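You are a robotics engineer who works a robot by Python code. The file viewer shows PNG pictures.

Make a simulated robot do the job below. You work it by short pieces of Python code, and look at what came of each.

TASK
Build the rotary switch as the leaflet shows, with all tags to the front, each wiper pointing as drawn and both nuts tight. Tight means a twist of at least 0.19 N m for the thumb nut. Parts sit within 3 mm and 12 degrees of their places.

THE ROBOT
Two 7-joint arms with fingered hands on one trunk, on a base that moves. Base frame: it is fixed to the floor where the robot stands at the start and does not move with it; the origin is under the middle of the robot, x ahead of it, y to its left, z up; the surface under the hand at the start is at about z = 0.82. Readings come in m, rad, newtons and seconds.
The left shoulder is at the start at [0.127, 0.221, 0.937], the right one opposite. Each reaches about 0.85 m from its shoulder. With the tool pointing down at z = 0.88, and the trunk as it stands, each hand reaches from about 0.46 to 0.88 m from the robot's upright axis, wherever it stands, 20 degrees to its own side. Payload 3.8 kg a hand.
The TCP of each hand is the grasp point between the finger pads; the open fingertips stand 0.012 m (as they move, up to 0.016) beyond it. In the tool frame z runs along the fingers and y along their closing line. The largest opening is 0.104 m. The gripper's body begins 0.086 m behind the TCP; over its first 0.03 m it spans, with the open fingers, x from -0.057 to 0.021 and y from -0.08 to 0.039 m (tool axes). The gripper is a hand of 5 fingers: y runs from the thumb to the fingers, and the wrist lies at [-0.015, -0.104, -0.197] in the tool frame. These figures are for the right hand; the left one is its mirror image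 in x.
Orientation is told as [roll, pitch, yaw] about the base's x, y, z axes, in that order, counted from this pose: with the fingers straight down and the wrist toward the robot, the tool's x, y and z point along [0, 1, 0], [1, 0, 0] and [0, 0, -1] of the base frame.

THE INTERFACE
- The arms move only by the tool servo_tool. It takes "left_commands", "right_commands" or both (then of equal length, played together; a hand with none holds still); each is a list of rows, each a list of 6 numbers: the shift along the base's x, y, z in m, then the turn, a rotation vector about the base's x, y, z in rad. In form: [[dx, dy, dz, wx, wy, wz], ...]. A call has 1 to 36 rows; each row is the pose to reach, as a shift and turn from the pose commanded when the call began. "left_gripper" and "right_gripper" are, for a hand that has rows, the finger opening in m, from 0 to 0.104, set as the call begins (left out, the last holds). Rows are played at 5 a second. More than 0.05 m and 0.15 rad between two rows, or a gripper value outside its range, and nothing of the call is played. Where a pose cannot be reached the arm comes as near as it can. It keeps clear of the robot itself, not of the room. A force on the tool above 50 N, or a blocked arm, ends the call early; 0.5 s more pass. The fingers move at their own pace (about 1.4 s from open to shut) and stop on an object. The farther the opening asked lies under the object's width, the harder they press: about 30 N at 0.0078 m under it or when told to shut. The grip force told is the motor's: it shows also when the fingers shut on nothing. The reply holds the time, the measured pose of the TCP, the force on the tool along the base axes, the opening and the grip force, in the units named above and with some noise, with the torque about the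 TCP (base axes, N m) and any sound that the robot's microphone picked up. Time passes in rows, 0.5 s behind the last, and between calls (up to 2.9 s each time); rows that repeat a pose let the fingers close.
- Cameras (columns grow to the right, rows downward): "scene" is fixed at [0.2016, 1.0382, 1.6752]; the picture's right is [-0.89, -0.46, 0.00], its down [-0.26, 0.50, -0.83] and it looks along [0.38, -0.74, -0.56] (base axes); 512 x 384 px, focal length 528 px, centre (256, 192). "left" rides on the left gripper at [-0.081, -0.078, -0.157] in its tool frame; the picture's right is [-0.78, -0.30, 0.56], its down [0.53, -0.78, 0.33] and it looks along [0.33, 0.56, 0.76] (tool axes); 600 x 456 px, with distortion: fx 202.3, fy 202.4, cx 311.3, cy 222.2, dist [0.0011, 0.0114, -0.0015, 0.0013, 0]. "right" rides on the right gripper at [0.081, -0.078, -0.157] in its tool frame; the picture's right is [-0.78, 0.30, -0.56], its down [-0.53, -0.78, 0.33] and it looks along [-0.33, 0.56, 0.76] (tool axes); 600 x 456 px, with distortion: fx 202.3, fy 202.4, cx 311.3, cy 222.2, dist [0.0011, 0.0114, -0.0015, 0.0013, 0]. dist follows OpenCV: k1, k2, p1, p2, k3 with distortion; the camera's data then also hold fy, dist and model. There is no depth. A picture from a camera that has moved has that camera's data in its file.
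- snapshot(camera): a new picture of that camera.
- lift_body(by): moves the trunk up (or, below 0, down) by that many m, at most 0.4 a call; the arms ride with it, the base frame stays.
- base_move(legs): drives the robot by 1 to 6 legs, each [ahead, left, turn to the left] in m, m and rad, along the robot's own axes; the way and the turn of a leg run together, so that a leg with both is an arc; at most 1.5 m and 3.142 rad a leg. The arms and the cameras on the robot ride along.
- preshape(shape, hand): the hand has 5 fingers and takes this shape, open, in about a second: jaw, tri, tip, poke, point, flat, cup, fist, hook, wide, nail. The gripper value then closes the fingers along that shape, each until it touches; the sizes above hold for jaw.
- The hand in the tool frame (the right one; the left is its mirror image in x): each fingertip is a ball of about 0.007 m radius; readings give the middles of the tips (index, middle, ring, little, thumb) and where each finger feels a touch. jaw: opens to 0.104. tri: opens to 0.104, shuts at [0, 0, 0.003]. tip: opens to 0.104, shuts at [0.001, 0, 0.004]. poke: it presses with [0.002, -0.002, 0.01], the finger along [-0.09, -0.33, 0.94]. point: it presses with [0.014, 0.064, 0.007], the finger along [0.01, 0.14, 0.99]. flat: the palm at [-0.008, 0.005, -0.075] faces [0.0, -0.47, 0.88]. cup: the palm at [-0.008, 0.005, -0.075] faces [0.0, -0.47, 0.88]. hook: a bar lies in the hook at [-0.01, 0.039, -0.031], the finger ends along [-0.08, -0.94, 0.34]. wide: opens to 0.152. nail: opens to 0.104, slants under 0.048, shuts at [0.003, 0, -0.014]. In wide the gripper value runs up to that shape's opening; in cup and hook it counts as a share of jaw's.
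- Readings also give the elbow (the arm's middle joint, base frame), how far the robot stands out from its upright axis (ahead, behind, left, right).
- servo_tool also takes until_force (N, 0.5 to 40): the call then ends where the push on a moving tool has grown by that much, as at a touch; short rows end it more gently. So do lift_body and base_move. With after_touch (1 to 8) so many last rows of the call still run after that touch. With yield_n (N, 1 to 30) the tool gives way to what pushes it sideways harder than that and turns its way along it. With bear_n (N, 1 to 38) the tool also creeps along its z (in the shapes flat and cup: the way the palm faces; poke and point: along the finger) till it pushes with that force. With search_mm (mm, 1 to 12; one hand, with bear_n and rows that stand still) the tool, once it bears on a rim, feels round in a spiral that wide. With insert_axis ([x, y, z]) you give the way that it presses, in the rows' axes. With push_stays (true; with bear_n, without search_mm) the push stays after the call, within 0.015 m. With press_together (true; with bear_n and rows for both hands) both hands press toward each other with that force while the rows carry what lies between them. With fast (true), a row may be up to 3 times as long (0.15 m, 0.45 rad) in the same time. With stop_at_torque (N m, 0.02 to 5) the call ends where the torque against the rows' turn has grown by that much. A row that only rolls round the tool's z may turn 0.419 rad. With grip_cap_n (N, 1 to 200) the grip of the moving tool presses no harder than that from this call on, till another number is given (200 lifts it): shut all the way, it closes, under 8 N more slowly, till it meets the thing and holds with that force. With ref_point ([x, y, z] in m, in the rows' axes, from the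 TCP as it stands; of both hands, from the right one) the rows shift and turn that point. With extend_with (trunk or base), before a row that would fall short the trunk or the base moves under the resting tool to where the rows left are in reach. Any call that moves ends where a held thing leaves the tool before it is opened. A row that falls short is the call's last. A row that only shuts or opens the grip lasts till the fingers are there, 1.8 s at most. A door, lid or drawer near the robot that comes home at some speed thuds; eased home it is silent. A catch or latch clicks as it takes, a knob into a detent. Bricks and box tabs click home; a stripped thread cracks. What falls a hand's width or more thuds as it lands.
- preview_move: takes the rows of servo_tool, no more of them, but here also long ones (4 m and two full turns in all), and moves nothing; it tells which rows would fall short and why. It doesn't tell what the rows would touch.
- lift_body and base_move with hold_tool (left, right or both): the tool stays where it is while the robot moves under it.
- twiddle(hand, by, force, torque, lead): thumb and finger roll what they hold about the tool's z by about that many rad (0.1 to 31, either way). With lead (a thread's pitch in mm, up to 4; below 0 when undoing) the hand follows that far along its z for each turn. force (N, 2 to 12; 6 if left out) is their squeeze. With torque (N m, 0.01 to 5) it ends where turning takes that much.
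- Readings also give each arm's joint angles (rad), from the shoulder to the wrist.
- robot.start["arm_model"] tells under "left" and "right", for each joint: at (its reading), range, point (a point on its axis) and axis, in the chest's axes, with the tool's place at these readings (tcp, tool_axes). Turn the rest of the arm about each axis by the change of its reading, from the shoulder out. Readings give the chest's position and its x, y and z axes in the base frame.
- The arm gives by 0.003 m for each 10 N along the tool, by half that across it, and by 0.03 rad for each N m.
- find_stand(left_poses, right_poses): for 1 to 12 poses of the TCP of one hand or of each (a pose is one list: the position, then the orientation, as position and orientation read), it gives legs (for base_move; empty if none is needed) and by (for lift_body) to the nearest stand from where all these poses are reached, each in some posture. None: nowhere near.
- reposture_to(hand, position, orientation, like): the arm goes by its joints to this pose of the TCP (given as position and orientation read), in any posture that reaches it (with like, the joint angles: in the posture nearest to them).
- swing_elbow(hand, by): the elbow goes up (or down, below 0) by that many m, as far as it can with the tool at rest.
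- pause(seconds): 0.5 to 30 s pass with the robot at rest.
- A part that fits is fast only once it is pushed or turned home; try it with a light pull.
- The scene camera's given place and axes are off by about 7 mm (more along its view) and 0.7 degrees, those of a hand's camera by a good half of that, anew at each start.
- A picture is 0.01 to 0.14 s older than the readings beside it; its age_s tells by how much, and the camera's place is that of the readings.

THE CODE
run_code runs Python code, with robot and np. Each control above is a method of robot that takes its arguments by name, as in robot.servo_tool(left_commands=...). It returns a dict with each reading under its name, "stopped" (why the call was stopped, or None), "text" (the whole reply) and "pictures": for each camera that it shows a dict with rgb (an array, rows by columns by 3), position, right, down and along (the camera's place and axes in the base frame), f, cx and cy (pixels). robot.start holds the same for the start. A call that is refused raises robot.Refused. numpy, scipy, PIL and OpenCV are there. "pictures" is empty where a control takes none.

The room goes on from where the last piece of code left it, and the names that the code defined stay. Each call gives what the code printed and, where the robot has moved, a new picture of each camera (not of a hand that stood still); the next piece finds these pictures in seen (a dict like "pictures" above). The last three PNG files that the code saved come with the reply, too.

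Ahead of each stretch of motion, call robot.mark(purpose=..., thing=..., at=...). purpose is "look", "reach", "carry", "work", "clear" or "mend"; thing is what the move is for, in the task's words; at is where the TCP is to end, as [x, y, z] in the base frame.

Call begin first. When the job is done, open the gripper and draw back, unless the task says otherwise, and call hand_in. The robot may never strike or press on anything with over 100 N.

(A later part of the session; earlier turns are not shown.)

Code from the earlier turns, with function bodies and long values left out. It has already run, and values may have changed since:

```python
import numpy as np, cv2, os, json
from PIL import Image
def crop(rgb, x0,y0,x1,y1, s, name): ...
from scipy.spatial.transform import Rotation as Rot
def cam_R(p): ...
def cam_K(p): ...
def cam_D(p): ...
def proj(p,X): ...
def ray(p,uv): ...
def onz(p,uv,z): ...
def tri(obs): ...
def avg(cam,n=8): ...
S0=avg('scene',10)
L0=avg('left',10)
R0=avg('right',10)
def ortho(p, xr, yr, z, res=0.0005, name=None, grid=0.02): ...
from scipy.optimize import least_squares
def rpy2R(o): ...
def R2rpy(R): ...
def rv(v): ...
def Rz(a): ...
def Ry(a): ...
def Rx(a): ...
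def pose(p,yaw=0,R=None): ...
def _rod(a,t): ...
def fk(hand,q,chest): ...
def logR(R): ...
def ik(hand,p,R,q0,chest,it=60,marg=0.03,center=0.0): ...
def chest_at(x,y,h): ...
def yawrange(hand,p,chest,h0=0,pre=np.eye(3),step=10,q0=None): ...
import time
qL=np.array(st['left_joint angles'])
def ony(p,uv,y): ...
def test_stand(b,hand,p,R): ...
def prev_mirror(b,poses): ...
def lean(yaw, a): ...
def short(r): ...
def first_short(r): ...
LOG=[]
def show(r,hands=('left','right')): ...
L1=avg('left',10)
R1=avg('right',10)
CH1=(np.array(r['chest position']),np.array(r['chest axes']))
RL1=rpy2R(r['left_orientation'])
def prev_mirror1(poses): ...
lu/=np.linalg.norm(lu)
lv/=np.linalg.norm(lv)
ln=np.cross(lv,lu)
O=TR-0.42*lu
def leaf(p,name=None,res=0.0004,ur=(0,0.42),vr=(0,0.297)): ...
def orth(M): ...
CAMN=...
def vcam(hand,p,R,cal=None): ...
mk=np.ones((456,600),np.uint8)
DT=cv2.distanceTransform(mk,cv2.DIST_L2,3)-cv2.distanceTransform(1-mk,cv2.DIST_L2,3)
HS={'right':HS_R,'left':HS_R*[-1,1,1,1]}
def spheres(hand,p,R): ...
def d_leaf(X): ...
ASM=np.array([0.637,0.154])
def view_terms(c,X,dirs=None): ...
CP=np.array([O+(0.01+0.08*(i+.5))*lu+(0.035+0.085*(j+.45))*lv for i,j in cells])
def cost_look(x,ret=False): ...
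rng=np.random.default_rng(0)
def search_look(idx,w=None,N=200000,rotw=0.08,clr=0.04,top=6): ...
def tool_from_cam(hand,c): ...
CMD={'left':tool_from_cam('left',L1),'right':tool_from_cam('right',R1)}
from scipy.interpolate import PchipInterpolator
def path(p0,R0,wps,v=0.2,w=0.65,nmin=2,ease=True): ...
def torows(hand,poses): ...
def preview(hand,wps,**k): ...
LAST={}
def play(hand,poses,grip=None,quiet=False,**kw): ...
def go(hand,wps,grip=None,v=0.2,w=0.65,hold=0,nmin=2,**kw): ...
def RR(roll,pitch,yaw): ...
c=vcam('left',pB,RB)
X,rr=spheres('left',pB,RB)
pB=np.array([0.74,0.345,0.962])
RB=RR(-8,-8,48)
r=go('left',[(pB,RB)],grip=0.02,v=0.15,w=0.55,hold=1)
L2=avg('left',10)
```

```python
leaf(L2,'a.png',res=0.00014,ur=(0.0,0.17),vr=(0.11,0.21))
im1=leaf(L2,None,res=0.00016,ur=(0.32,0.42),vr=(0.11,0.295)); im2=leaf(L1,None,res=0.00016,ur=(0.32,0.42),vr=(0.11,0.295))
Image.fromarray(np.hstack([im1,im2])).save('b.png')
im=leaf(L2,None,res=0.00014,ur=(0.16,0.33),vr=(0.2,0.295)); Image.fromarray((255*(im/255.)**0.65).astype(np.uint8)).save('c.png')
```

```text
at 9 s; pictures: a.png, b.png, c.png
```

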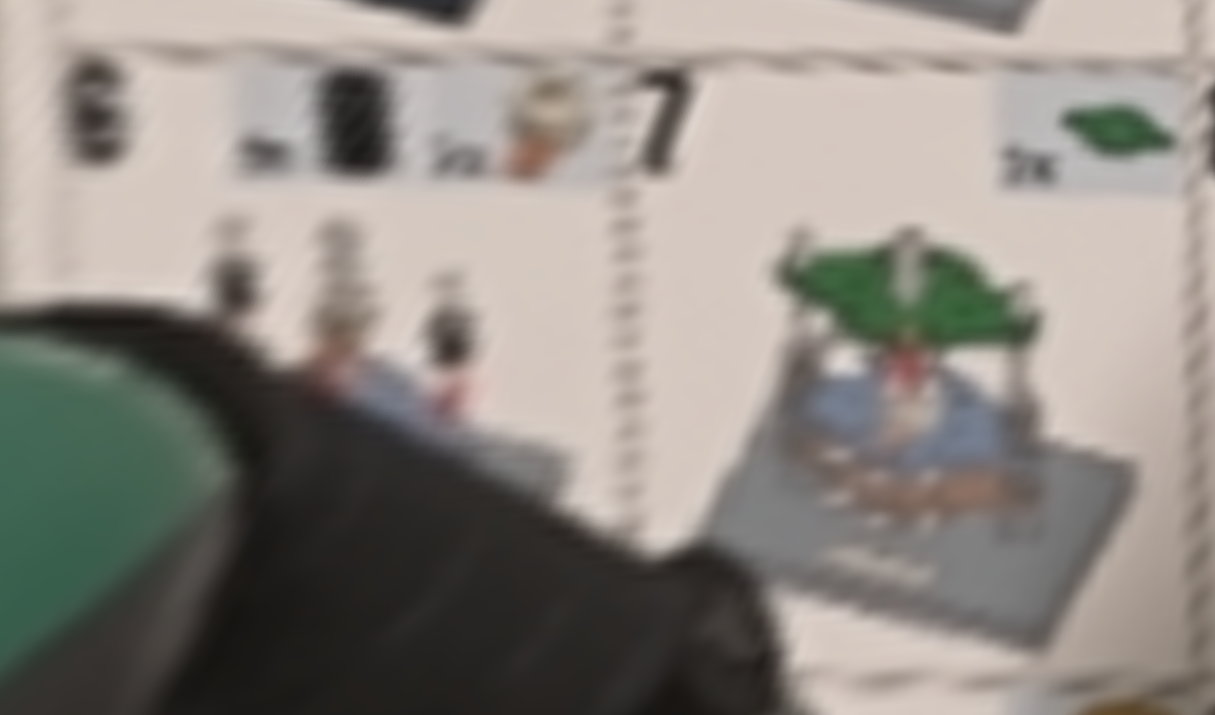

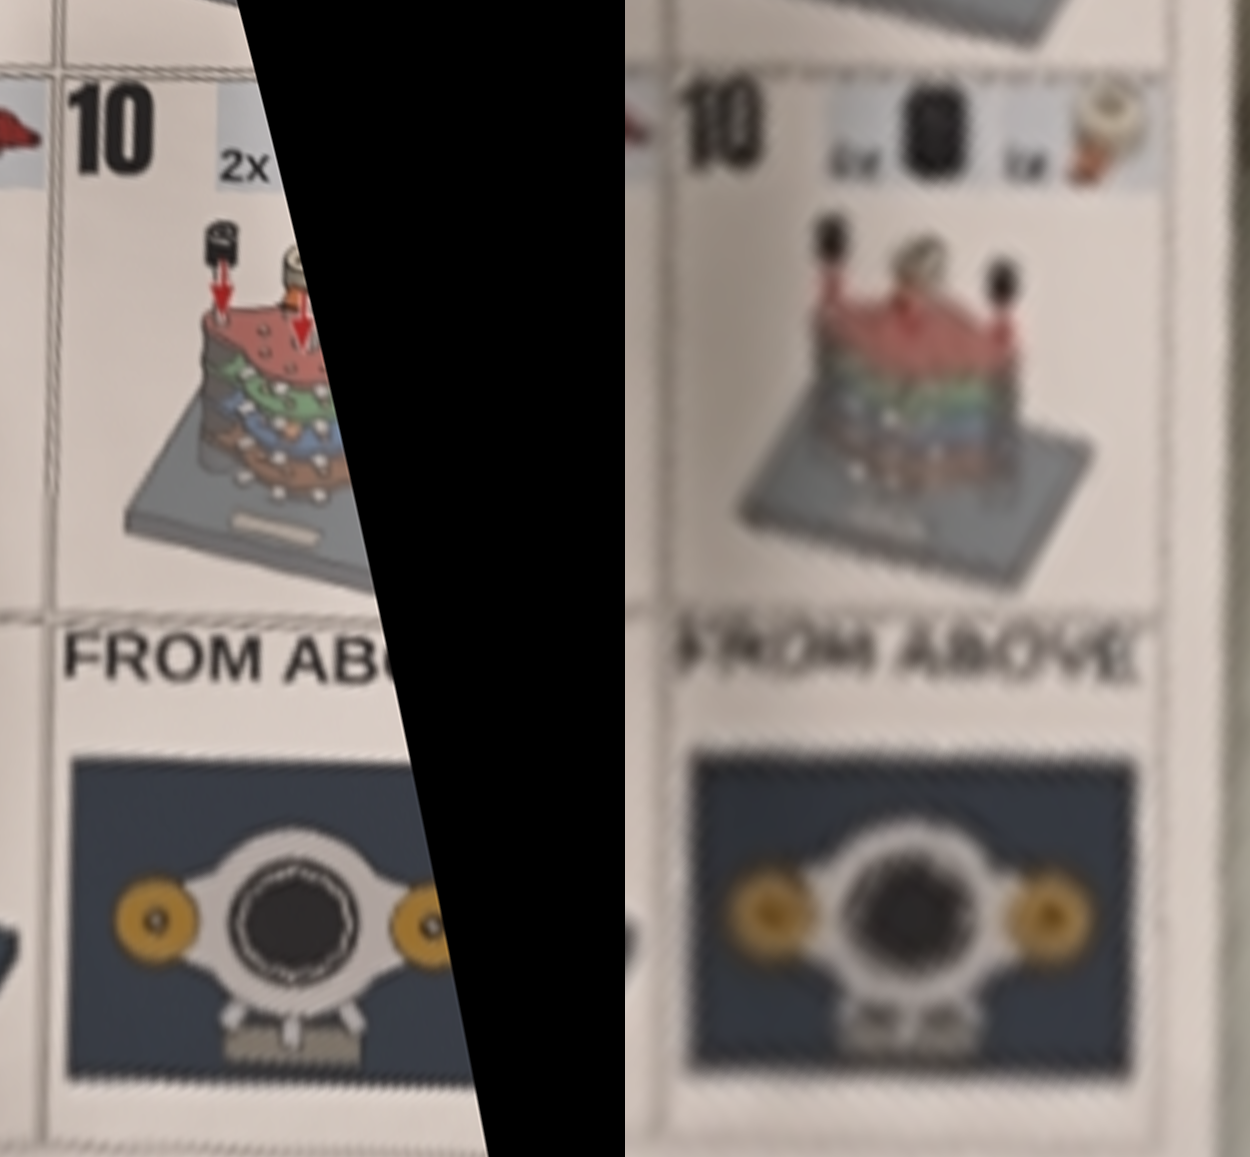

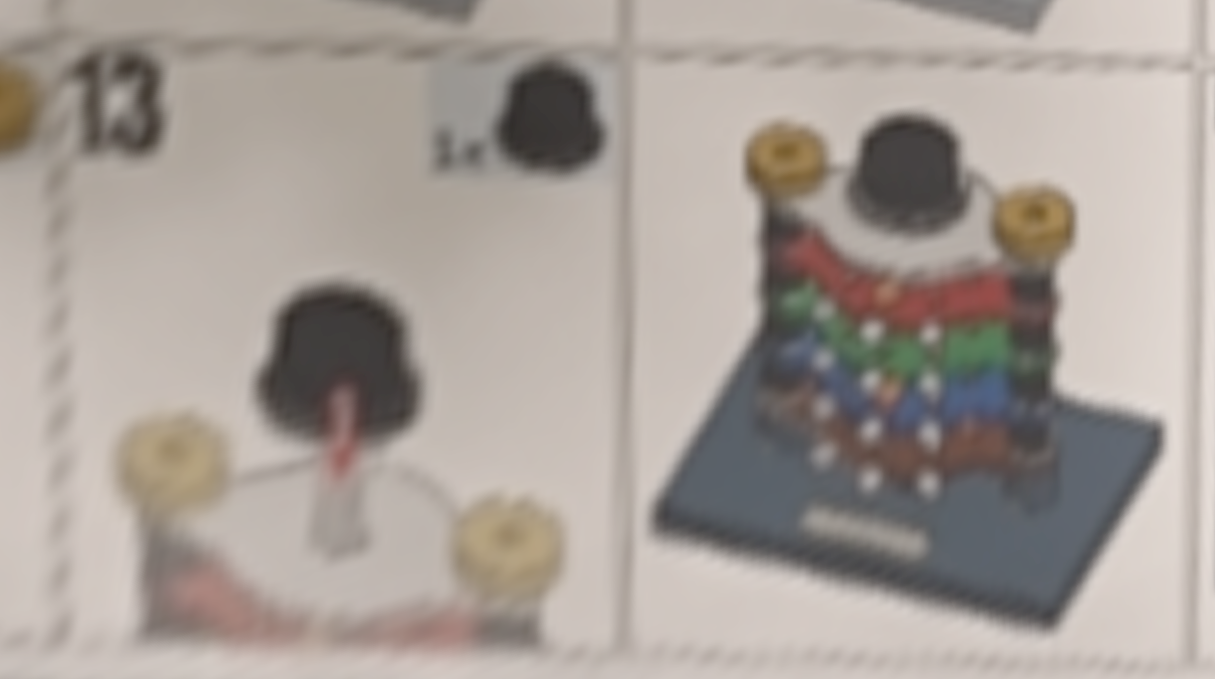

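```python
from scipy.spatial import cKDTree
AZ=19.5; ex=Rz(AZ)@[1,0,0]; ey=Rz(AZ)@[0,1,0]; ez=np.array([0,0,1.]); A0=np.array([0.637,0.154,0])
SW=[];SR=[]
for off in (-0.04,0,0.04):
    for z in (0.86,0.9,0.94,0.98):
        for y in (range(10,180,15) if off==0 else range(40,125,15)):
            X,rr=spheres('right',A0+off*ey+z*ez,lean(y,0)); SW.append(X); SR.append(rr)
SW=np.vstack(SW); SR=np.concatenate(SR)
trees=[(cKDTree(SW[SR==x]),x) for x in np.unique(SR)]
HL=HS['left'].copy(); HL[:4,1]=[0.012,0.012,0.012,-0.012]; HL[4:7,1]=[0.045,0.04,-0.04]
KP=np.array([A0+o*ey+z*ez for o,z in [(0,0.95),(0.04,0.94),(-0.04,0.94),(0,0.845),(0.04,0.845),(-0.04,0.845),(0,0.99),(0.04,0.98),(-0.04,0.98)]])
qLn=np.array(LOG[-1]['left_joint angles'])
def search_obs(az0,az1,N=400000,top=6,rotw=0.03):
    tC,C=CAMN['left']
    az=np.radians(rng.uniform(az0,az1,N)); el=np.radians(rng.uniform(5,32,N)); d=rng.uniform(0.12,0.26,N)
    cp=A0+0.94*ez+d[:,None]*np.c_[np.cos(el)*np.cos(az),np.cos(el)*np.sin(az),np.sin(el)]
    rvs=rng.normal(0,0.6,(N,3)); R=Rot.from_rotvec(rvs).as_matrix()@RR(0,-20,-30)
    p=cp-R@tC; W=np.einsum('ij,nkj->nik',C,R)
    Xc=np.einsum('nij,nmj->nmi',W,KP[None]-cp[:,None]); z=np.maximum(Xc[...,2],1e-3)
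    uv=np.stack([202.3*Xc[...,0]/z+311.3,202.4*Xc[...,1]/z+222.2],-1)
    cl=np.clip(uv,[0,0],[599,455]).astype(int); vis=DT[cl[...,1],cl[...,0]]
    ok=np.where((vis>18).all(1))[0]; p,R,cp,z,uv,rvs=p[ok],R[ok],cp[ok],z[ok],uv[ok],rvs[ok]; N=len(ok)
    res=0.2023/z[:,:3]
    S=p[:,None]+np.einsum('nij,mj->nmi',R,HL[:,:3]); rr=HL[:,3]
    c1=(d_leaf(S.reshape(-1,3)).reshape(N,-1)-rr).min(1); c2=(S[...,2]-rr-0.82).min(1)
    c3=np.min([(t.query(S.reshape(-1,3))[0].reshape(N,-1)-x-rr).min(1) for t,x in trees],0)
    J=np.mean(1/res**2,1)+rotw*(rvs**2).sum(1); J[(c1<0.035)|(c2<0.025)|(c3<0.025)]=1e9; out=[]
    for i in np.argsort(J)[:300]:
        if J[i]>1e8: break
        q,e,pts=ik('left',p[i],R[i],qLn,CH1,it=40)
        if e<1e-3 and pts[3,2]>0.92:
            print(round(J[i],2),p[i].round(3),np.degrees(R2rpy(R[i])).round(),'cam',cp[i].round(2),res[i].round(1),uv[i,0].round(),'cl',np.round([c1[i],c2[i],c3[i]],3),q.round(1),pts[3].round(2)); out.append((p[i],R[i]))
            if len(out)>=top: break
    return out
print('back-left'); oa=search_obs(55,88)
print('front-left'); ob=search_obs(128,165)
```

```text
back-left
0.7 [0.495 0.298 0.947] [-107.   71.  -65.] cam [0.65 0.37 1.03] [1.4 1.4 1.3] [483.  61.] cl [0.14  0.054 0.058] [ 2.3  1.3 -1.6  1.7  2.8 -2.   1.2] [0.3  0.53 0.96]
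0.73 [0.584 0.339 0.888] [-44.  43. -23.] cam [0.66 0.36 1.07] [1.3 1.2 1.2] [496.  93.] cl [0.092 0.03  0.052] [ 2.   1.2 -1.2  1.6  2.2 -1.9  0.6] [0.34 0.51 0.95]
0.8 [0.66  0.336 0.877] [-35.  16. -31.] cam [0.65 0.37 1.07] [1.2 1.2 1. ] [482. 106.] cl [0.039 0.027 0.045] [ 2.   1.1 -1.2  1.5  2.1 -1.6  0.1] [0.36 0.51 0.95]
0.81 [0.775 0.243 0.994] [-21. -43. -51.] cam [0.65 0.37 1.07] [1.1 1.4 0.9] [506. 242.] cl [0.048 0.153 0.03 ] [ 1.8  0.9 -1.   1.3  2.5 -1.1 -0.7] [0.41 0.48 0.92]
0.84 [0.533 0.283 0.909] [-56.  67.  -2.] cam [0.65 0.36 1.04] [1.2 1.2 1.1] [493. 168.] cl [0.161 0.032 0.036] [ 1.9  1.4 -1.2  1.9  2.4 -1.8  1.3] [0.28 0.53 0.94]
0.86 [0.639 0.327 0.88 ] [-42.  25. -39.] cam [0.67 0.36 1.07] [1.1 1.2 1. ] [452. 100.] cl [0.05  0.026 0.03 ] [ 2.   1.  -1.2  1.4  2.2 -1.8  0.1] [0.39 0.5  0.95]
front-left
0.34 [0.693 0.31  0.888] [-20. -37.  -2.] cam [0.52 0.29 0.98] [1.8 1.9 1.6] [536. 109.] cl [0.067 0.047 0.025] [ 2.   1.7 -1.4  2.3  1.1 -0.4  0.8] [0.2  0.53 0.94]
0.4 [0.695 0.295 0.881] [-22. -41.  -4.] cam [0.52 0.29 0.96] [1.6 1.8 1.4] [499. 110.] cl [0.063 0.04  0.025] [ 1.9  1.6 -1.5  2.3  1.  -0.2  0.9] [0.2  0.53 0.94]
0.43 [0.68  0.322 0.899] [-12. -38.  -9.] cam [0.51 0.3  0.99] [1.6 1.7 1.4] [510.  97.] cl [0.083 0.058 0.034] [ 2.   1.7 -1.4  2.3  1.3 -0.4  0.5] [0.19 0.52 0.94]
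0.44 [0.693 0.301 0.924] [-29. -50.   4.] cam [0.51 0.29 0.98] [1.5 1.7 1.4] [519. 178.] cl [0.088 0.075 0.025] [ 2.1  1.7 -1.6  2.4  0.2 -0.2  1.7] [0.19 0.53 0.93]
0.45 [0.668 0.311 0.893] [-24. -41.   6.] cam [0.49 0.28 0.97] [1.5 1.6 1.4] [511. 130.] cl [0.092 0.051 0.028] [ 2.   1.8 -1.5  2.5  0.7 -0.3  1.3] [0.17 0.52 0.94]
0.46 [0.69  0.317 0.944] [-21. -41.  -1.] cam [0.52 0.3  1.02] [1.5 1.6 1.4] [544. 191.] cl [0.099 0.102 0.025] [ 2.   1.7 -1.4  2.3  1.3 -0.4  0.7] [0.2  0.53 0.94]
at 9 s; pictures: none, as the robot has not moved
```

```python
pO=np.array([0.685,0.318,0.895]); RO=RR(-16,-39,-6)
c=vcam('left',pO,RO); print(c['position'],view_terms(c,KP))
S=pO+HL[:,:3]@RO.T; print((d_leaf(S)-HL[:,3]).min(),(S[:,2]-HL[:,3]-0.82).min(),np.min([(t.query(S)[0]-x-HL[:,3]).min() for t,x in trees]))
for p,R in path(*CMD['left'],[(pO,RO)]):
    S=p+HL[:,:3]@R.T; print((d_leaf(S)-HL[:,3]).min().round(3),end=' ')
preview('left',[(pO,RO)])
preview('right',[((0.735,-0.24,0.9),lean(8,-35)),((0.735,-0.24,0.83),lean(8,-45)),((0.735,-0.24,0.95),lean(8,-30)),((0.637,0.154,1.0),lean(19,45)),((0.637,0.154,0.93),lean(19,45))]);
```

```text
[0.51267017 0.30133495 0.98054944] (array([[518.5975559 , 104.60723451],
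       [487.57087045, 145.46343334],
       [548.12491053, 100.08064343],
       [537.22068802, 242.93678848],
       [511.79679342, 273.54058213],
       [558.92255827, 216.8133495 ],
       [508.89567908,  32.54329353],
       [473.56570858,  71.42120995],
       [542.20593886,  36.09100457]]), array([ 76.78442383, 106.41496277,  48.58574295,  58.99929428,
        83.27915955,  38.27396774,  31.07884407,  68.2073288 ,
        34.46691513]))
0.07694790255584635 0.05395407401759855 0.035007079116739545
0.068 0.07 0.072 0.074 0.076 0.078 0.078 0.077 0.077 0.077 0.077 11 rows: every row is in reach
29 rows: every row is in reach
at 9 s; pictures: scene
```

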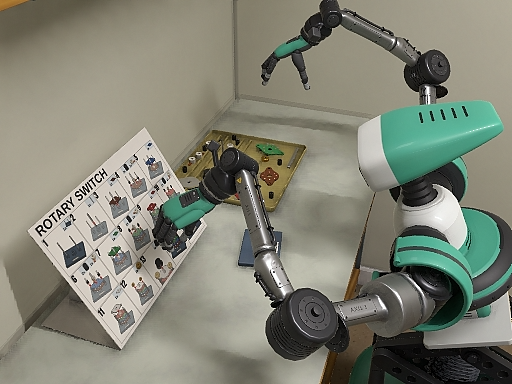

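```python
def play2(pl,pr,gl=None,gr=None,**kw):
    n=max(len(pl),len(pr)); pl=pl+[pl[-1]]*(n-len(pl)); pr=pr+[pr[-1]]*(n-len(pr))
    a=dict(left_commands=torows('left',pl),right_commands=torows('right',pr))
    if gl is not None: a['left_gripper']=gl
    if gr is not None: a['right_gripper']=gr
    r=robot.servo_tool(**a,**kw); LOG.append({k:v for k,v in r.items() if k!='pictures'}); LAST['r']=r
    for h,ps in (('left',pl),('right',pr)):
        CMD[h]=(np.array(r[h+'_position']),rpy2R(r[h+'_orientation'])) if ('commanded pose is now' in r['text'] or r.get('stopped')) else ps[-1]
    show(r); return r
p1=np.array([0.738,-0.245,0.93]); R1_=lean(8,-15)
robot.mark(purpose='reach',thing='the shaft',at=list(p1))
r=play2(path(*CMD['left'],[(pO,RO)]),path(*CMD['right'],[(p1,R1_)],v=0.1),gr=0.05)
L3=avg('left',10); R3=avg('right',10)
for h,c in (('left',L3),('right',R3)):
    p,R=tool_from_cam(h,c); print(h,p.round(4),np.degrees(R2rpy(R)).round(2),CMD[h][0],np.degrees(R2rpy(CMD[h][1])).round(2),r[h+'_joint angles'],r[h+'_elbow'])
print(r['chest position'],r['right_fingertips'])
crop(L3['rgb'],440,60,600,340,4,'a.png')
crop(R3['rgb'],60,90,380,400,4,'b.png')
```

```text
stopped: None  t 11.3
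left p [0.6856, 0.3187, 0.8964] rpy [-15.8 -39.   -6.2] F [0.4, 0.6, 1.1] T [0.02, 0.01, 0.0] w 0.0202 g 0.0
right p [0.7381, -0.2473, 0.9292] rpy [-14.7   0.1   8.1] F [0.3, 0.5, -0.2] T [-0.02, 0.03, 0.0] w 0.0501 g 0.2
   left joints allow a turn about the tool's z of : [0.0, 0.0]
   right joints allow a turn about the tool's z of : [1.745, -2.443]
   stops so far : 1
left [0.6857 0.3186 0.8958] [-15.82 -39.02  -6.04] [0.685 0.318 0.895] [-16. -39.  -6.] [1.946, 1.695, -1.389, 2.328, 1.274, -0.335, 0.618] [0.1891, 0.5231, 0.9426]
right [ 0.7382 -0.2462  0.9295] [-14.7    0.18   7.96] [ 0.738 -0.245  0.93 ] [-15.   0.   8.] [0.417, 1.957, 0.463, 2.117, 1.545, -1.374, 0.651] [0.4028, -0.4548, 1.0591]
[0.252, 0.013, 0.9538] [[0.006, 0.0315, 0.0036], [-0.0116, 0.0316, 0.0042], [-0.0271, 0.0326, -0.0005], [-0.0431, 0.0353, -0.0123], [-0.0004, -0.0335, 0.0024]]
at 11 s; pictures: scene, right, left, a.png, b.png
```

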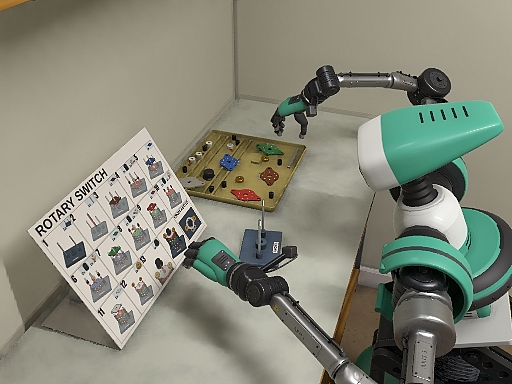

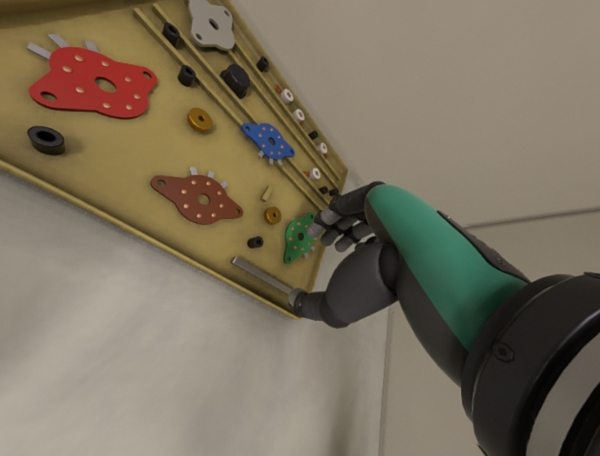

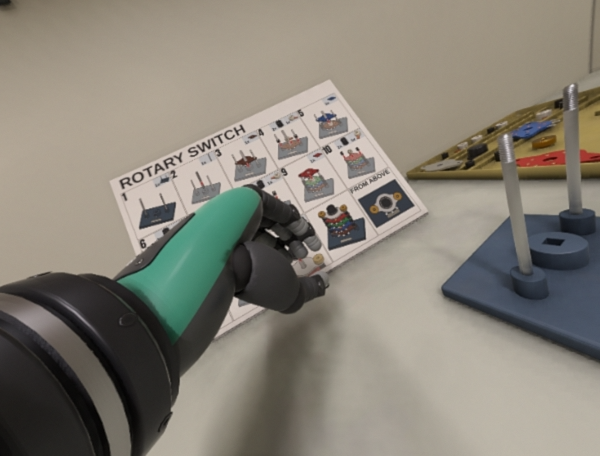

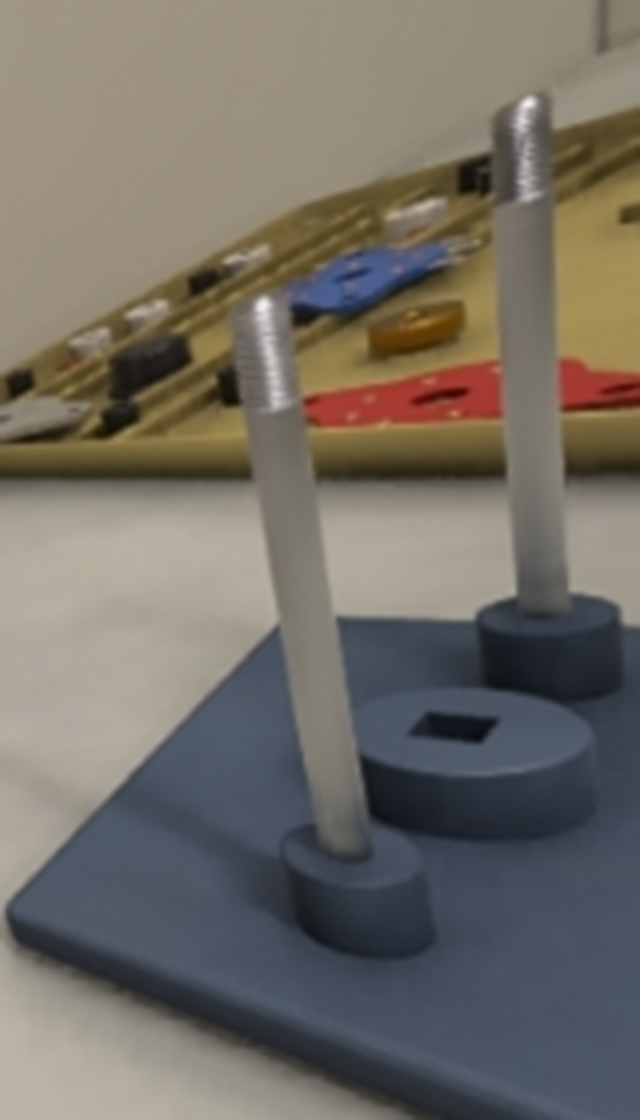

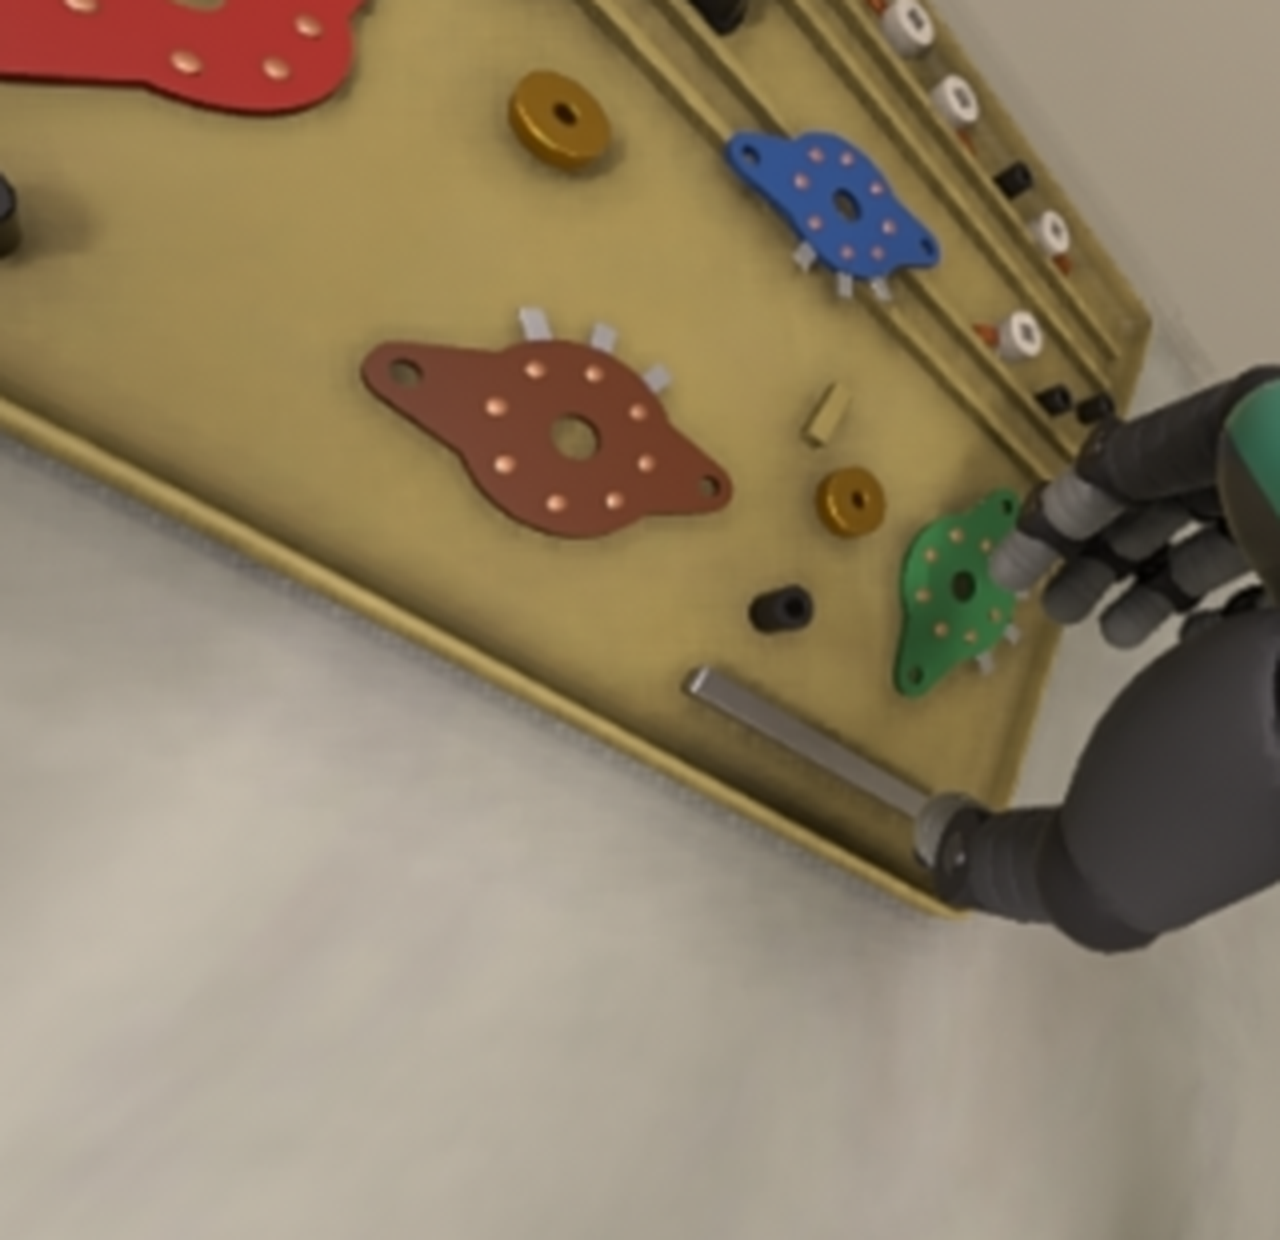

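```python
V={'L0':L0,'L1':L1,'L2':L2,'L3':L3,'R0':R0,'R1':R1,'R3':R3,'S0':S0}
for k,c in V.items(): c['hand']={'L':'left','R':'right','S':'scene'}[k[0]]
def rect(c,o,a,b,half,res):
    g=np.arange(-half,half+res/2,res); U,Vv=np.meshgrid(g,g)
    W=o+U[...,None]*a+Vv[...,None]*b; uv=proj(c,W).astype(np.float32)
    front=((W-c['position'])@c['along']>0.02)
    im=cv2.remap(c['f32'],uv[...,0],uv[...,1],cv2.INTER_CUBIC)
    H,Wd=c['rgb'].shape[:2]
    val=front&(uv[...,0]>1)&(uv[...,0]<Wd-2)&(uv[...,1]>1)&(uv[...,1]<H-2)
    return im,val,W
WAF={'red':[0.776,-0.030,0.826,90],'brown':[0.758,-0.151,0.826,27],'blue':[0.90,-0.152,0.835,215],'green':[0.826,-0.284,0.832,272]}
rows=[]
for k in ['L0','L1','R0','R1','R3']:
    row=[]
    for n,w in WAF.items():
        a=Rz(w[3]-90)@[1,0,0]; b=-(Rz(w[3])@[1,0,0])
        im,val,W=rect(V[k],np.array(w[:3]),a,b,0.06,0.0004); im[~val]=0; row.append(im[50:-50])
    rows.append(np.hstack(row))
Image.fromarray(np.clip(np.vstack(rows),0,255).astype(np.uint8)).save('a.png')
```

```text
at 11 s; pictures: a.png
```

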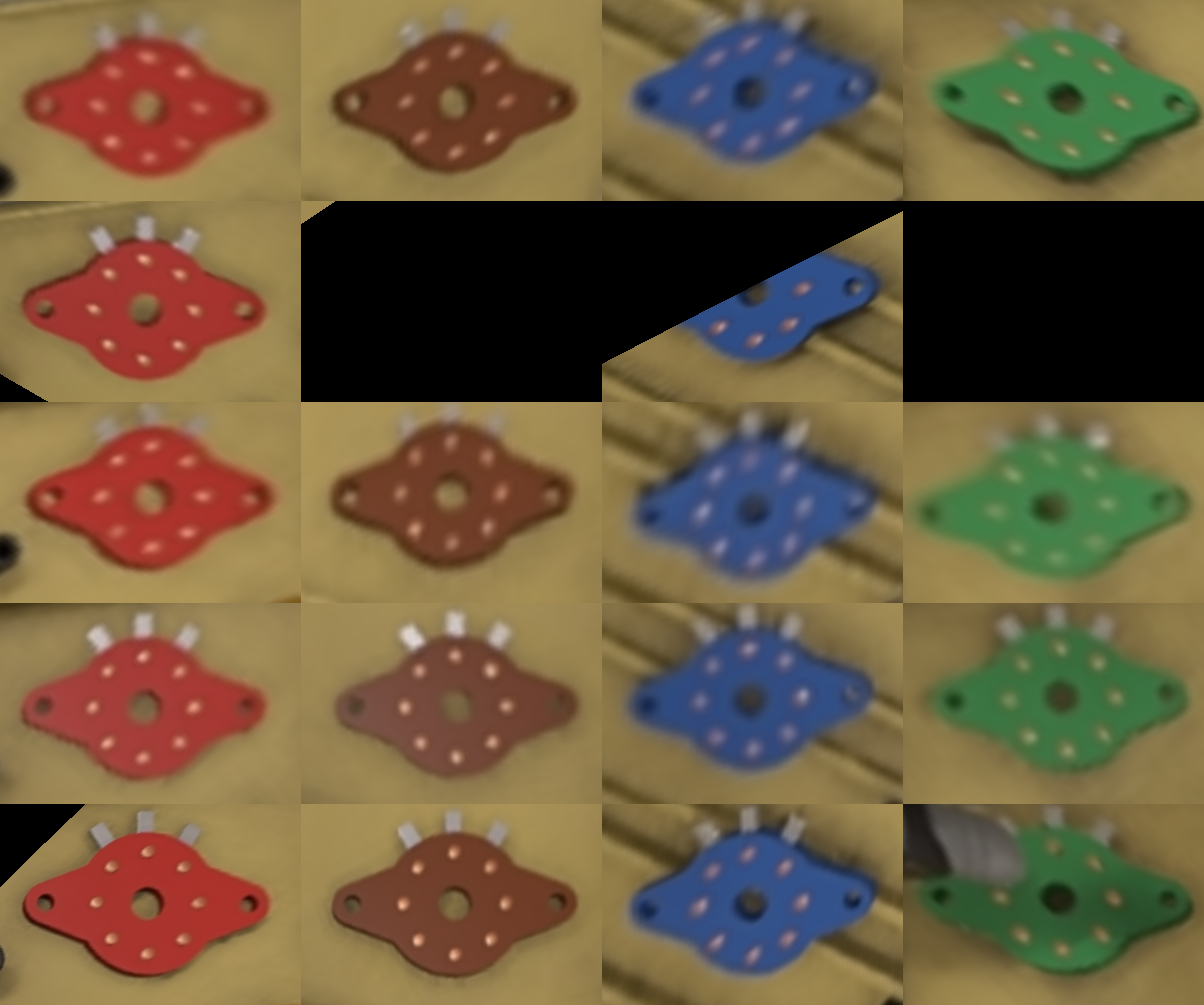

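```python
from scipy import ndimage as ndi
def waf_dots(c,ctr,Rw,search=0.008,skip=(),rd=0.020):
    """Rw columns: long axis, tag direction, normal"""
    res=0.0003; im,val,W=rect(c,np.array(ctr),Rw[:,0],Rw[:,1],0.04,res)
    g=im.mean(2); dog=ndi.gaussian_filter(g,0.0012/res)-ndi.gaussian_filter(g,0.003/res); dog[~val]=0
    n=g.shape[0]; c0=(n-1)/2; ang=np.arange(8)*np.pi/4; best=(-1e9,)
    s=int(search/res); dd=np.clip(dog,-3,6)
    for th in np.radians(np.arange(-8,8.1,1)):
        acc=np.zeros((2*s+1,2*s+1))
        for a in ang:
            x=int(round(c0+rd/res*np.cos(a+th))); y=int(round(c0+rd/res*np.sin(a+th))); acc+=dd[y-s:y+s+1,x-s:x+s+1]
        i=np.unravel_index(acc.argmax(),acc.shape)
        if acc[i]>best[0]: best=(acc[i],th,i[1]-s,i[0]-s)
    _,th,dx,dy=best; out={}
    yy,xx=np.mgrid[:n,:n]
    for j,a in enumerate(ang):
        if j in skip: continue
        x=c0+dx+rd/res*np.cos(a+th); y=c0+dy+rd/res*np.sin(a+th); ok=True
        for it in range(4):
            rr=np.hypot(xx-x,yy-y)*res; m=rr<0.0042; ring=(rr>0.0042)&(rr<0.0055)
            if not val[rr<0.0055].all(): ok=False; break
            w=np.clip(g-np.median(g[ring]),0,None)*m; pk=w.max(); w=np.clip(w,0.15*pk,0.6*pk)-0.15*pk
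            if pk<8: ok=False; break
            x=(w*xx).sum()/w.sum(); y=(w*yy).sum()/w.sum()
        if ok: out[j]=proj(c,np.array(ctr)+(x-c0)*res*Rw[:,0]+(y-c0)*res*Rw[:,1])
    return out
OBS=[]  # (view, key, uv, sigma)
for k in ['L0','L1','R0','R1','R3']:
    for n,w in WAF.items():
        if k=='L1' and n in('brown','green'): continue
        d=waf_dots(V[k],w[:3],Rz(w[3]-90),skip=(2,3,4) if (k=='R3' and n=='green') else ())
        for j,uv in d.items(): OBS.append((k,(n,j),uv,0.3))
        print(k,n,len(d),end='; ')
# leaflet patches
mkR=mk[:,::-1]
def patch_match(cref,c,o,half=0.022,res=0.0006,s=0.014):
    a,va,Wa=rect(cref,o,lu,lv,half,res); b,vb,Wb=rect(c,o,lu,lv,half+s,res)
    for cc,Wx in((cref,Wa),(c,Wb)):
        uv=proj(cc,Wx).round().astype(int)
        if cc['hand']=='left':
            u=np.clip(uv,0,[599,455]); 
            if (DT[u[...,1],u[...,0]]<2).mean()>0.02: return None
    if not va.all() or vb.mean()<0.9: return None
    f=lambda x:(ndi.gaussian_filter(x.mean(2),1.5)-ndi.gaussian_filter(x.mean(2),10)).astype(np.float32)
    m=cv2.matchTemplate(f(b),f(a),cv2.TM_CCOEFF_NORMED); i=np.unravel_index(m.argmax(),m.shape)
    if m[i]<0.8 or min(i)<1 or max(i)>m.shape[0]-2: return None
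    sub=lambda l,c_,r_:0.5*(l-r_)/(l-2*c_+r_)
    y=i[0]+sub(*m[i[0]-1:i[0]+2,i[1]]); x=i[1]+sub(*m[i[0],i[1]-1:i[1]+2])
    off=Wb[0,0]+x*res*lu+y*res*lv-Wa[0,0]
    return proj(c,o+off)
LP={}
for iu,u in enumerate(np.arange(0.05,0.39,0.04)):
    for iv,v in enumerate(np.arange(0.035,0.27,0.042)):
        o=O+u*lu+v*lv; got=[]
        for ref in ['L3','L2']:
            got=[(k,patch_match(V[ref],V[k],o)) for k in ['L0','L1','L2','L3','R0','R1','S0'] if k!=ref]
            got=[g for g in got if g[1] is not None]
            if len(got)>=2: break
        if len(got)>=2:
            LP[('lf',iu,iv)]=o
            for k,uv in got+[(ref,proj(V[ref],o))]: OBS.append((k,('lf',iu,iv),uv,0.35))
import collections; print(len(LP),collections.Counter(o[0] for o in OBS if o[1][0]=='lf'))
crop(L0['rgb'],325,215,415,300,10,'a.png'); crop(L3['rgb'],490,190,600,310,9,'b.png'); crop(L3['rgb'],485,70,600,180,9,'c.png')
```

```text
L0 red 8; L0 brown 8; L0 blue 8; L0 green 8; L1 red 8; L1 blue 4; R0 red 8; R0 brown 8; R0 blue 8; R0 green 8; R1 red 8; R1 brown 8; R1 blue 8; R1 green 8; R3 red 8; R3 brown 8; R3 blue 8; R3 green 5; 29 Counter({'L3': 29, 'S0': 21, 'L2': 17, 'L1': 16, 'L0': 9, 'R1': 2})
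at 11 s; pictures: a.png, b.png, c.png
```

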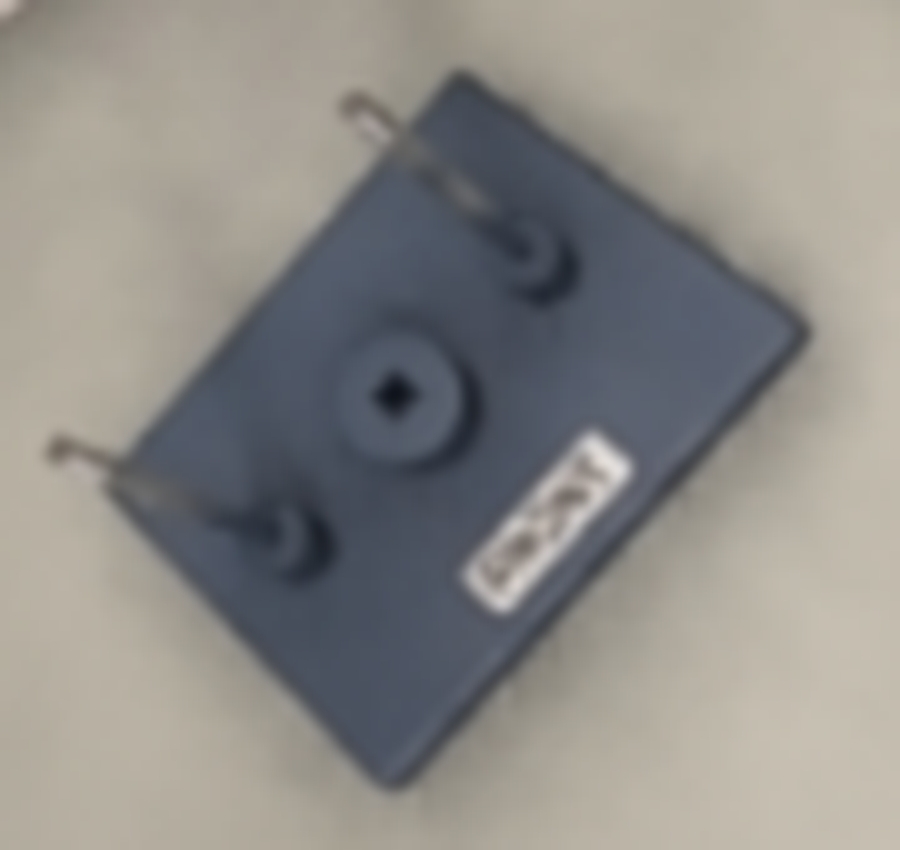

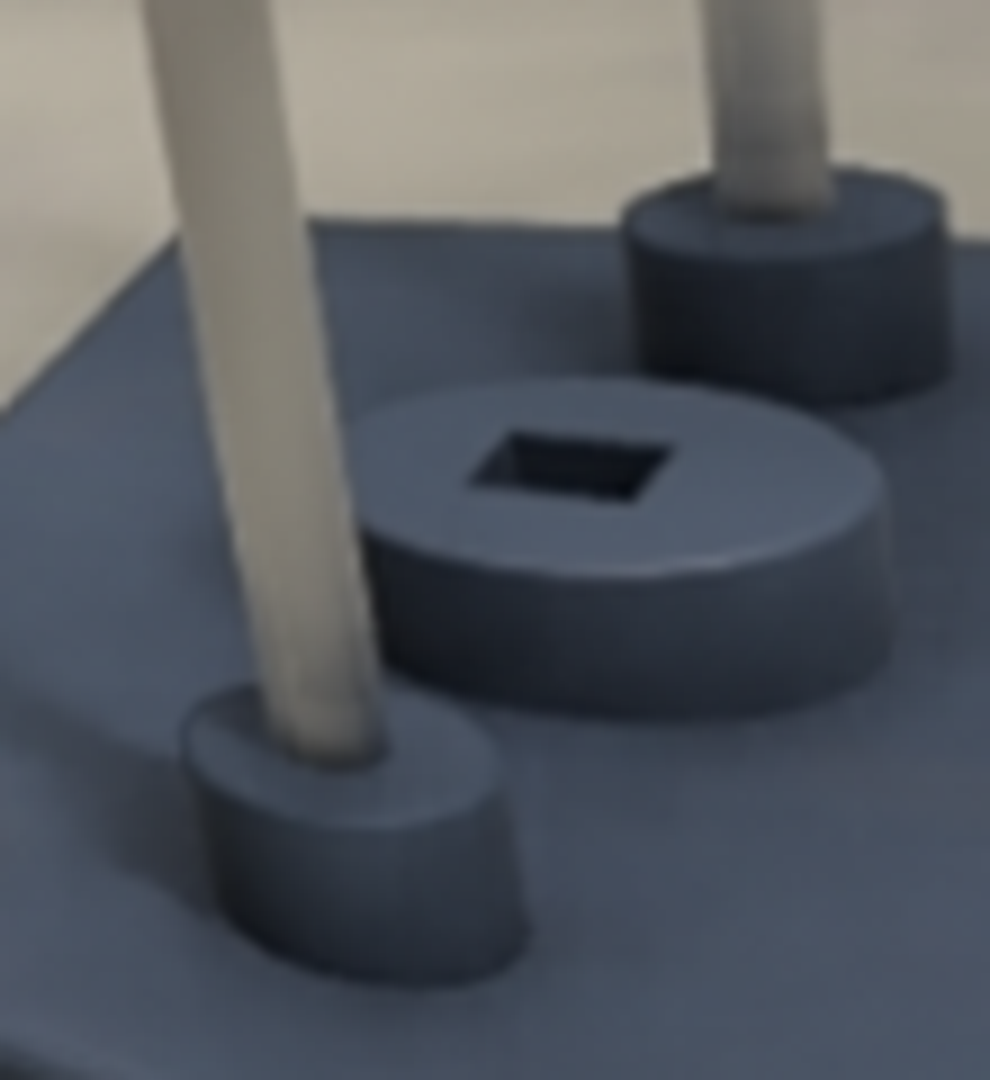

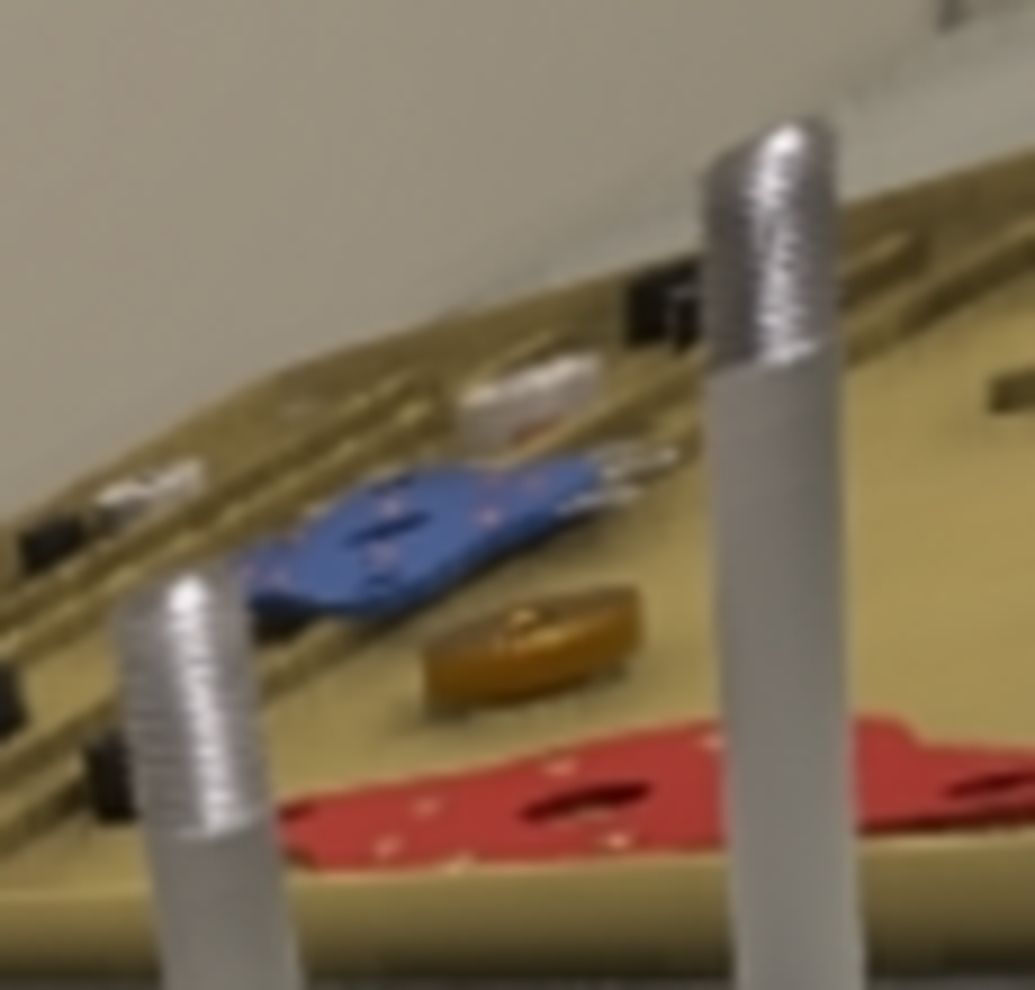

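```python
def cp_(x0,y0,s): return lambda X,Y: np.array([x0+(X+.5)/s-.5,y0+(Y+.5)/s-.5])
f=cp_(325,215,10)
for key,xy in [('sock',(396,394)),('stR',(355,105)),('stL',(62,450)),('boR',(525,250)),('boL',(278,535)),('lab0',(460,578)),('lab1',(503,615)),('lab2',(635,468)),('lab3',(592,428))]: OBS.append(('L0',('base',key),f(*xy),0.5))
f=cp_(390,240,7)
for key,xy in [('sock',(428,477)),('stR',(622,337)),('stL',(221,595)),('boR',(590,375)),('boL',(272,572)),('lab0',(468,657)),('lab1',(514,711)),('lab2',(686,607)),('lab3',(639,557))]: OBS.append(('L1',('base',key),f(*xy),0.4))
f=cp_(490,190,9)
for key,xy in [('sq++',(467,487)),('sq+-',(513,431)),('sq--',(680,444)),('sq-+',(636,503)),('boR',(783,212)),('boL',(338,755))]: OBS.append(('L3',('base',key),f(*xy),0.4))
f=cp_(485,70,9)
for key,xy in [('stR',(768,135)),('stL',(180,578))]: OBS.append(('L3',('base',key),f(*xy),0.5))
def corr(c,d,dv=None):
    """camera with mount correction d (6, camera axes) and per-view correction dv (6, world about TCP)"""
    W=cam_R(c); pos=c['position']+W.T@d[:3]; W2=rv(d[3:])@W
    if dv is not None:
        tcp=tool_from_cam(c['hand'],c)[0] if c['hand']!='scene' else pos
        Q=rv(dv[3:]); pos=tcp+Q@(pos-tcp)+dv[:3]; W2=W2@Q.T
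    q=dict(c); q.update(position=pos,right=W2[0],down=W2[1],along=W2[2]); return q
class Prm:
    def __init__(s): s.v={}; s.pri={}
    def add(s,k,v,sig=None,mean=None):
        s.v[k]=np.atleast_1d(np.array(v,float))
        if sig is not None: s.pri[k]=(np.atleast_1d(np.array(v if mean is None else mean,float)),np.array(sig,float))
    def solve(s,fun,keys=None,**kw):
        keys=list(s.v) if keys is None else keys; sz=np.cumsum([0]+[len(s.v[k]) for k in keys])
        def un(x):
            d=dict(s.v); d.update({k:x[sz[i]:sz[i+1]] for i,k in enumerate(keys)}); return d
        def F(x):
            d=un(x); r=fun(d); r=np.sign(r)*np.sqrt(2*4*(np.sqrt(1+r*r/4)-1))
            return np.concatenate([r]+[(d[k]-s.pri[k][0])/s.pri[k][1] for k in keys if k in s.pri])
        o=least_squares(F,np.concatenate([s.v[k] for k in keys]),x_scale='jac',**kw); s.v=un(o.x)
        C=np.linalg.pinv(o.jac.T@o.jac); sd=np.sqrt(np.diag(C)); s.sd={k:sd[sz[i]:sz[i+1]] for i,k in enumerate(keys)}; s.cost=o.cost; return o
PM=Prm()
PM.add('m_left',np.zeros(6),[.003]*3+[.006]*3); PM.add('m_right',np.zeros(6),[.003]*3+[.006]*3); PM.add('m_scene',np.zeros(6),[.008,.008,.02]+[.012]*3)
VS=[.0004]*3+[.001]*3
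for k in V:
    if k[0]!='S': PM.add('v_'+k,np.zeros(6),VS)
for n,w in WAF.items(): PM.add(n,w[:3]+[np.radians(w[3]-90),0,0],[1,1,1,1]+([0.2,0.2] if n=='green' else [0.003,0.003]))
PM.add('rd',0.020,0.001)
PM.add('base',[0.637,0.154,np.radians(19.5),0.845,0.845,0.94,0.04,0.004,0.83])
PM.add('lab',[-0.03,0.02,-0.04,0.02,-0.04,-0.02,-0.03,-0.02])
PM.add('lfpl',[0,0,0])
for k,o in LP.items(): PM.add(k,[(o-O)@lu,(o-O)@lv])
def wafR(w): return rv([0,0,w[3]])@rv([w[4],w[5],0])
def point(d,key):
    if key[0] in WAF:
        w=d[key[0]]; a=key[1]*np.pi/4; return w[:3]+wafR(w)@np.array([np.cos(a),np.sin(a),0])*d['rd'][0]
    if key[0]=='lf':
        u,v=d[key]; pl=d['lfpl']; return O+u*lu+v*lv+(pl[0]+pl[1]*u+pl[2]*v)*ln
    if key[0]=='base':
        b=d['base']; k=key[1]
        if k=='sock': l=(0,0,b[3])
        elif k[:2]=='st': l=(0,b[6]*(1 if k[2]=='L' else -1),b[5])
        elif k[:2]=='bo': l=(0,b[6]*(1 if k[2]=='L' else -1),b[4])
        elif k[:2]=='sq': l=(b[7]*(1 if k[2]=='+' else -1),b[7]*(1 if k[3]=='+' else -1),b[3])
        else: i=int(k[3]); l=(d['lab'][2*i],d['lab'][2*i+1],b[8])
        return np.array([b[0],b[1],0])+rv([0,0,b[2]])@np.array(l)
    return d[key]
def cams(d,names=None): return {k:corr(c,d['m_'+c['hand']],d.get('v_'+k)) for k,c in V.items() if names is None or k in names}
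def resid(d,ret=False):
    C=cams(d); pts={}; out=[]; by=collections.defaultdict(list)
    for o in OBS: by[o[0]].append(o)
    for k,os_ in by.items():
        for o in os_:
            if o[1] not in pts: pts[o[1]]=point(d,o[1])
        e=proj(C[k],np.array([pts[o[1]] for o in os_]))-np.array([o[2] for o in os_])
        if ret: print(k,len(e),'rms',np.sqrt((e**2).mean()).round(2),'max',np.abs(e).max().round(2),os_[np.abs(e).max(1).argmax()][1])
        out.append((e/np.array([o[3] for o in os_])[:,None]).ravel())
    return np.concatenate(out)
t0=time.time(); PM.solve(resid,max_nfev=25); print(time.time()-t0,PM.cost); resid(PM.v,True)
np.set_printoptions(suppress=True,linewidth=170,precision=4)
for k in PM.v:
    if isinstance(k,str): print(k,(PM.v[k]*1000).round(1),'+-',(PM.sd[k]*1000).round(1))
```

```text
7.224243402481079 29.532111132948664
L0 50 rms 0.11 max 0.28 ('base', 'boL')
L1 37 rms 0.11 max 0.7 ('base', 'boL')
R0 32 rms 0.1 max 0.27 ('green', 0)
R1 34 rms 0.08 max 0.24 ('green', 2)
R3 29 rms 0.1 max 0.32 ('green', 0)
L2 17 rms 0.04 max 0.1 ('lf', 6, 2)
S0 21 rms 0.09 max 0.26 ('lf', 1, 1)
L3 37 rms 0.14 max 0.52 ('base', 'stL')
m_left [-0.  -1.6  1.3 -0.1 -5.   2.9] +- [1.  0.9 0.8 1.8 1.6 1.6]
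m_right [-0.1  1.   4.8  3.4 -0.9 -7. ] +- [1.1 1.4 0.9 1.9 2.  1.8]
m_scene [-0.4 -0.3  0.8  7.2 -7.4  1.1] +- [5.8 5.3 4.9 3.7 4.5 5.3]
v_L0 [ 0.   0.1  0.2 -0.1 -0.1 -0.1] +- [0.3 0.3 0.3 0.8 0.9 0.8]
v_L1 [-0.1  0.1  0.2 -0.2 -0.2  0.5] +- [0.3 0.3 0.3 0.8 0.9 0.8]
v_L2 [ 0.   0.  -0.4 -0.1  0.3  0. ] +- [0.4 0.4 0.3 0.9 1.  1. ]
v_L3 [ 0.  -0.3  0.   0.3 -0.1 -0.4] +- [0.4 0.3 0.3 0.9 0.9 0.9]
v_R0 [-0.2 -0.2 -0.2 -0.8  0.6 -0.1] +- [0.4 0.4 0.4 0.9 0.9 0.8]
v_R1 [ 0.2  0.1 -0.1  0.3 -0.3 -0.5] +- [0.3 0.3 0.4 0.9 0.9 0.8]
v_R3 [-0.1  0.2  0.2  0.6 -0.   0.4] +- [0.3 0.4 0.4 0.9 0.9 0.8]
red [774.7 -34.8 828.6 -10.3  -0.5   0.3] +- [0.9 1.  1.  3.4 2.8 2.8]
brown [  758.2  -154.2   829.1 -1097.9     0.      0. ] +- [1.1 1.1 1.  4.6 2.9 2.9]
blue [ 897.9 -155.9  836.7 2222.     0.3    0.2] +- [1.2 1.2 1.  5.2 2.9 2.9]
green [ 820.1 -284.8  835.6 3247.6    6.6  130.9] +- [ 1.4  1.2  1.1  7.6 11.7 14.3]
rd [19.9] +- [0.1]
base [634.8 149.8 357.4 848.5 848.8 945.1  40.    4.2 835.4] +- [0.7 0.8 3.3 1.  1.1 1.  0.2 0.1 1.9]
lab [-30.4  20.4 -41.8  20.5 -41.3 -20.3 -30.6 -20.8] +- [0.5 0.6 0.5 0.6 0.5 0.6 0.5 0.6]
lfpl [  0.7  12.8 -35.6] +- [0.9 2.8 2.9]
at 11 s; pictures: none, as the robot has not moved
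```

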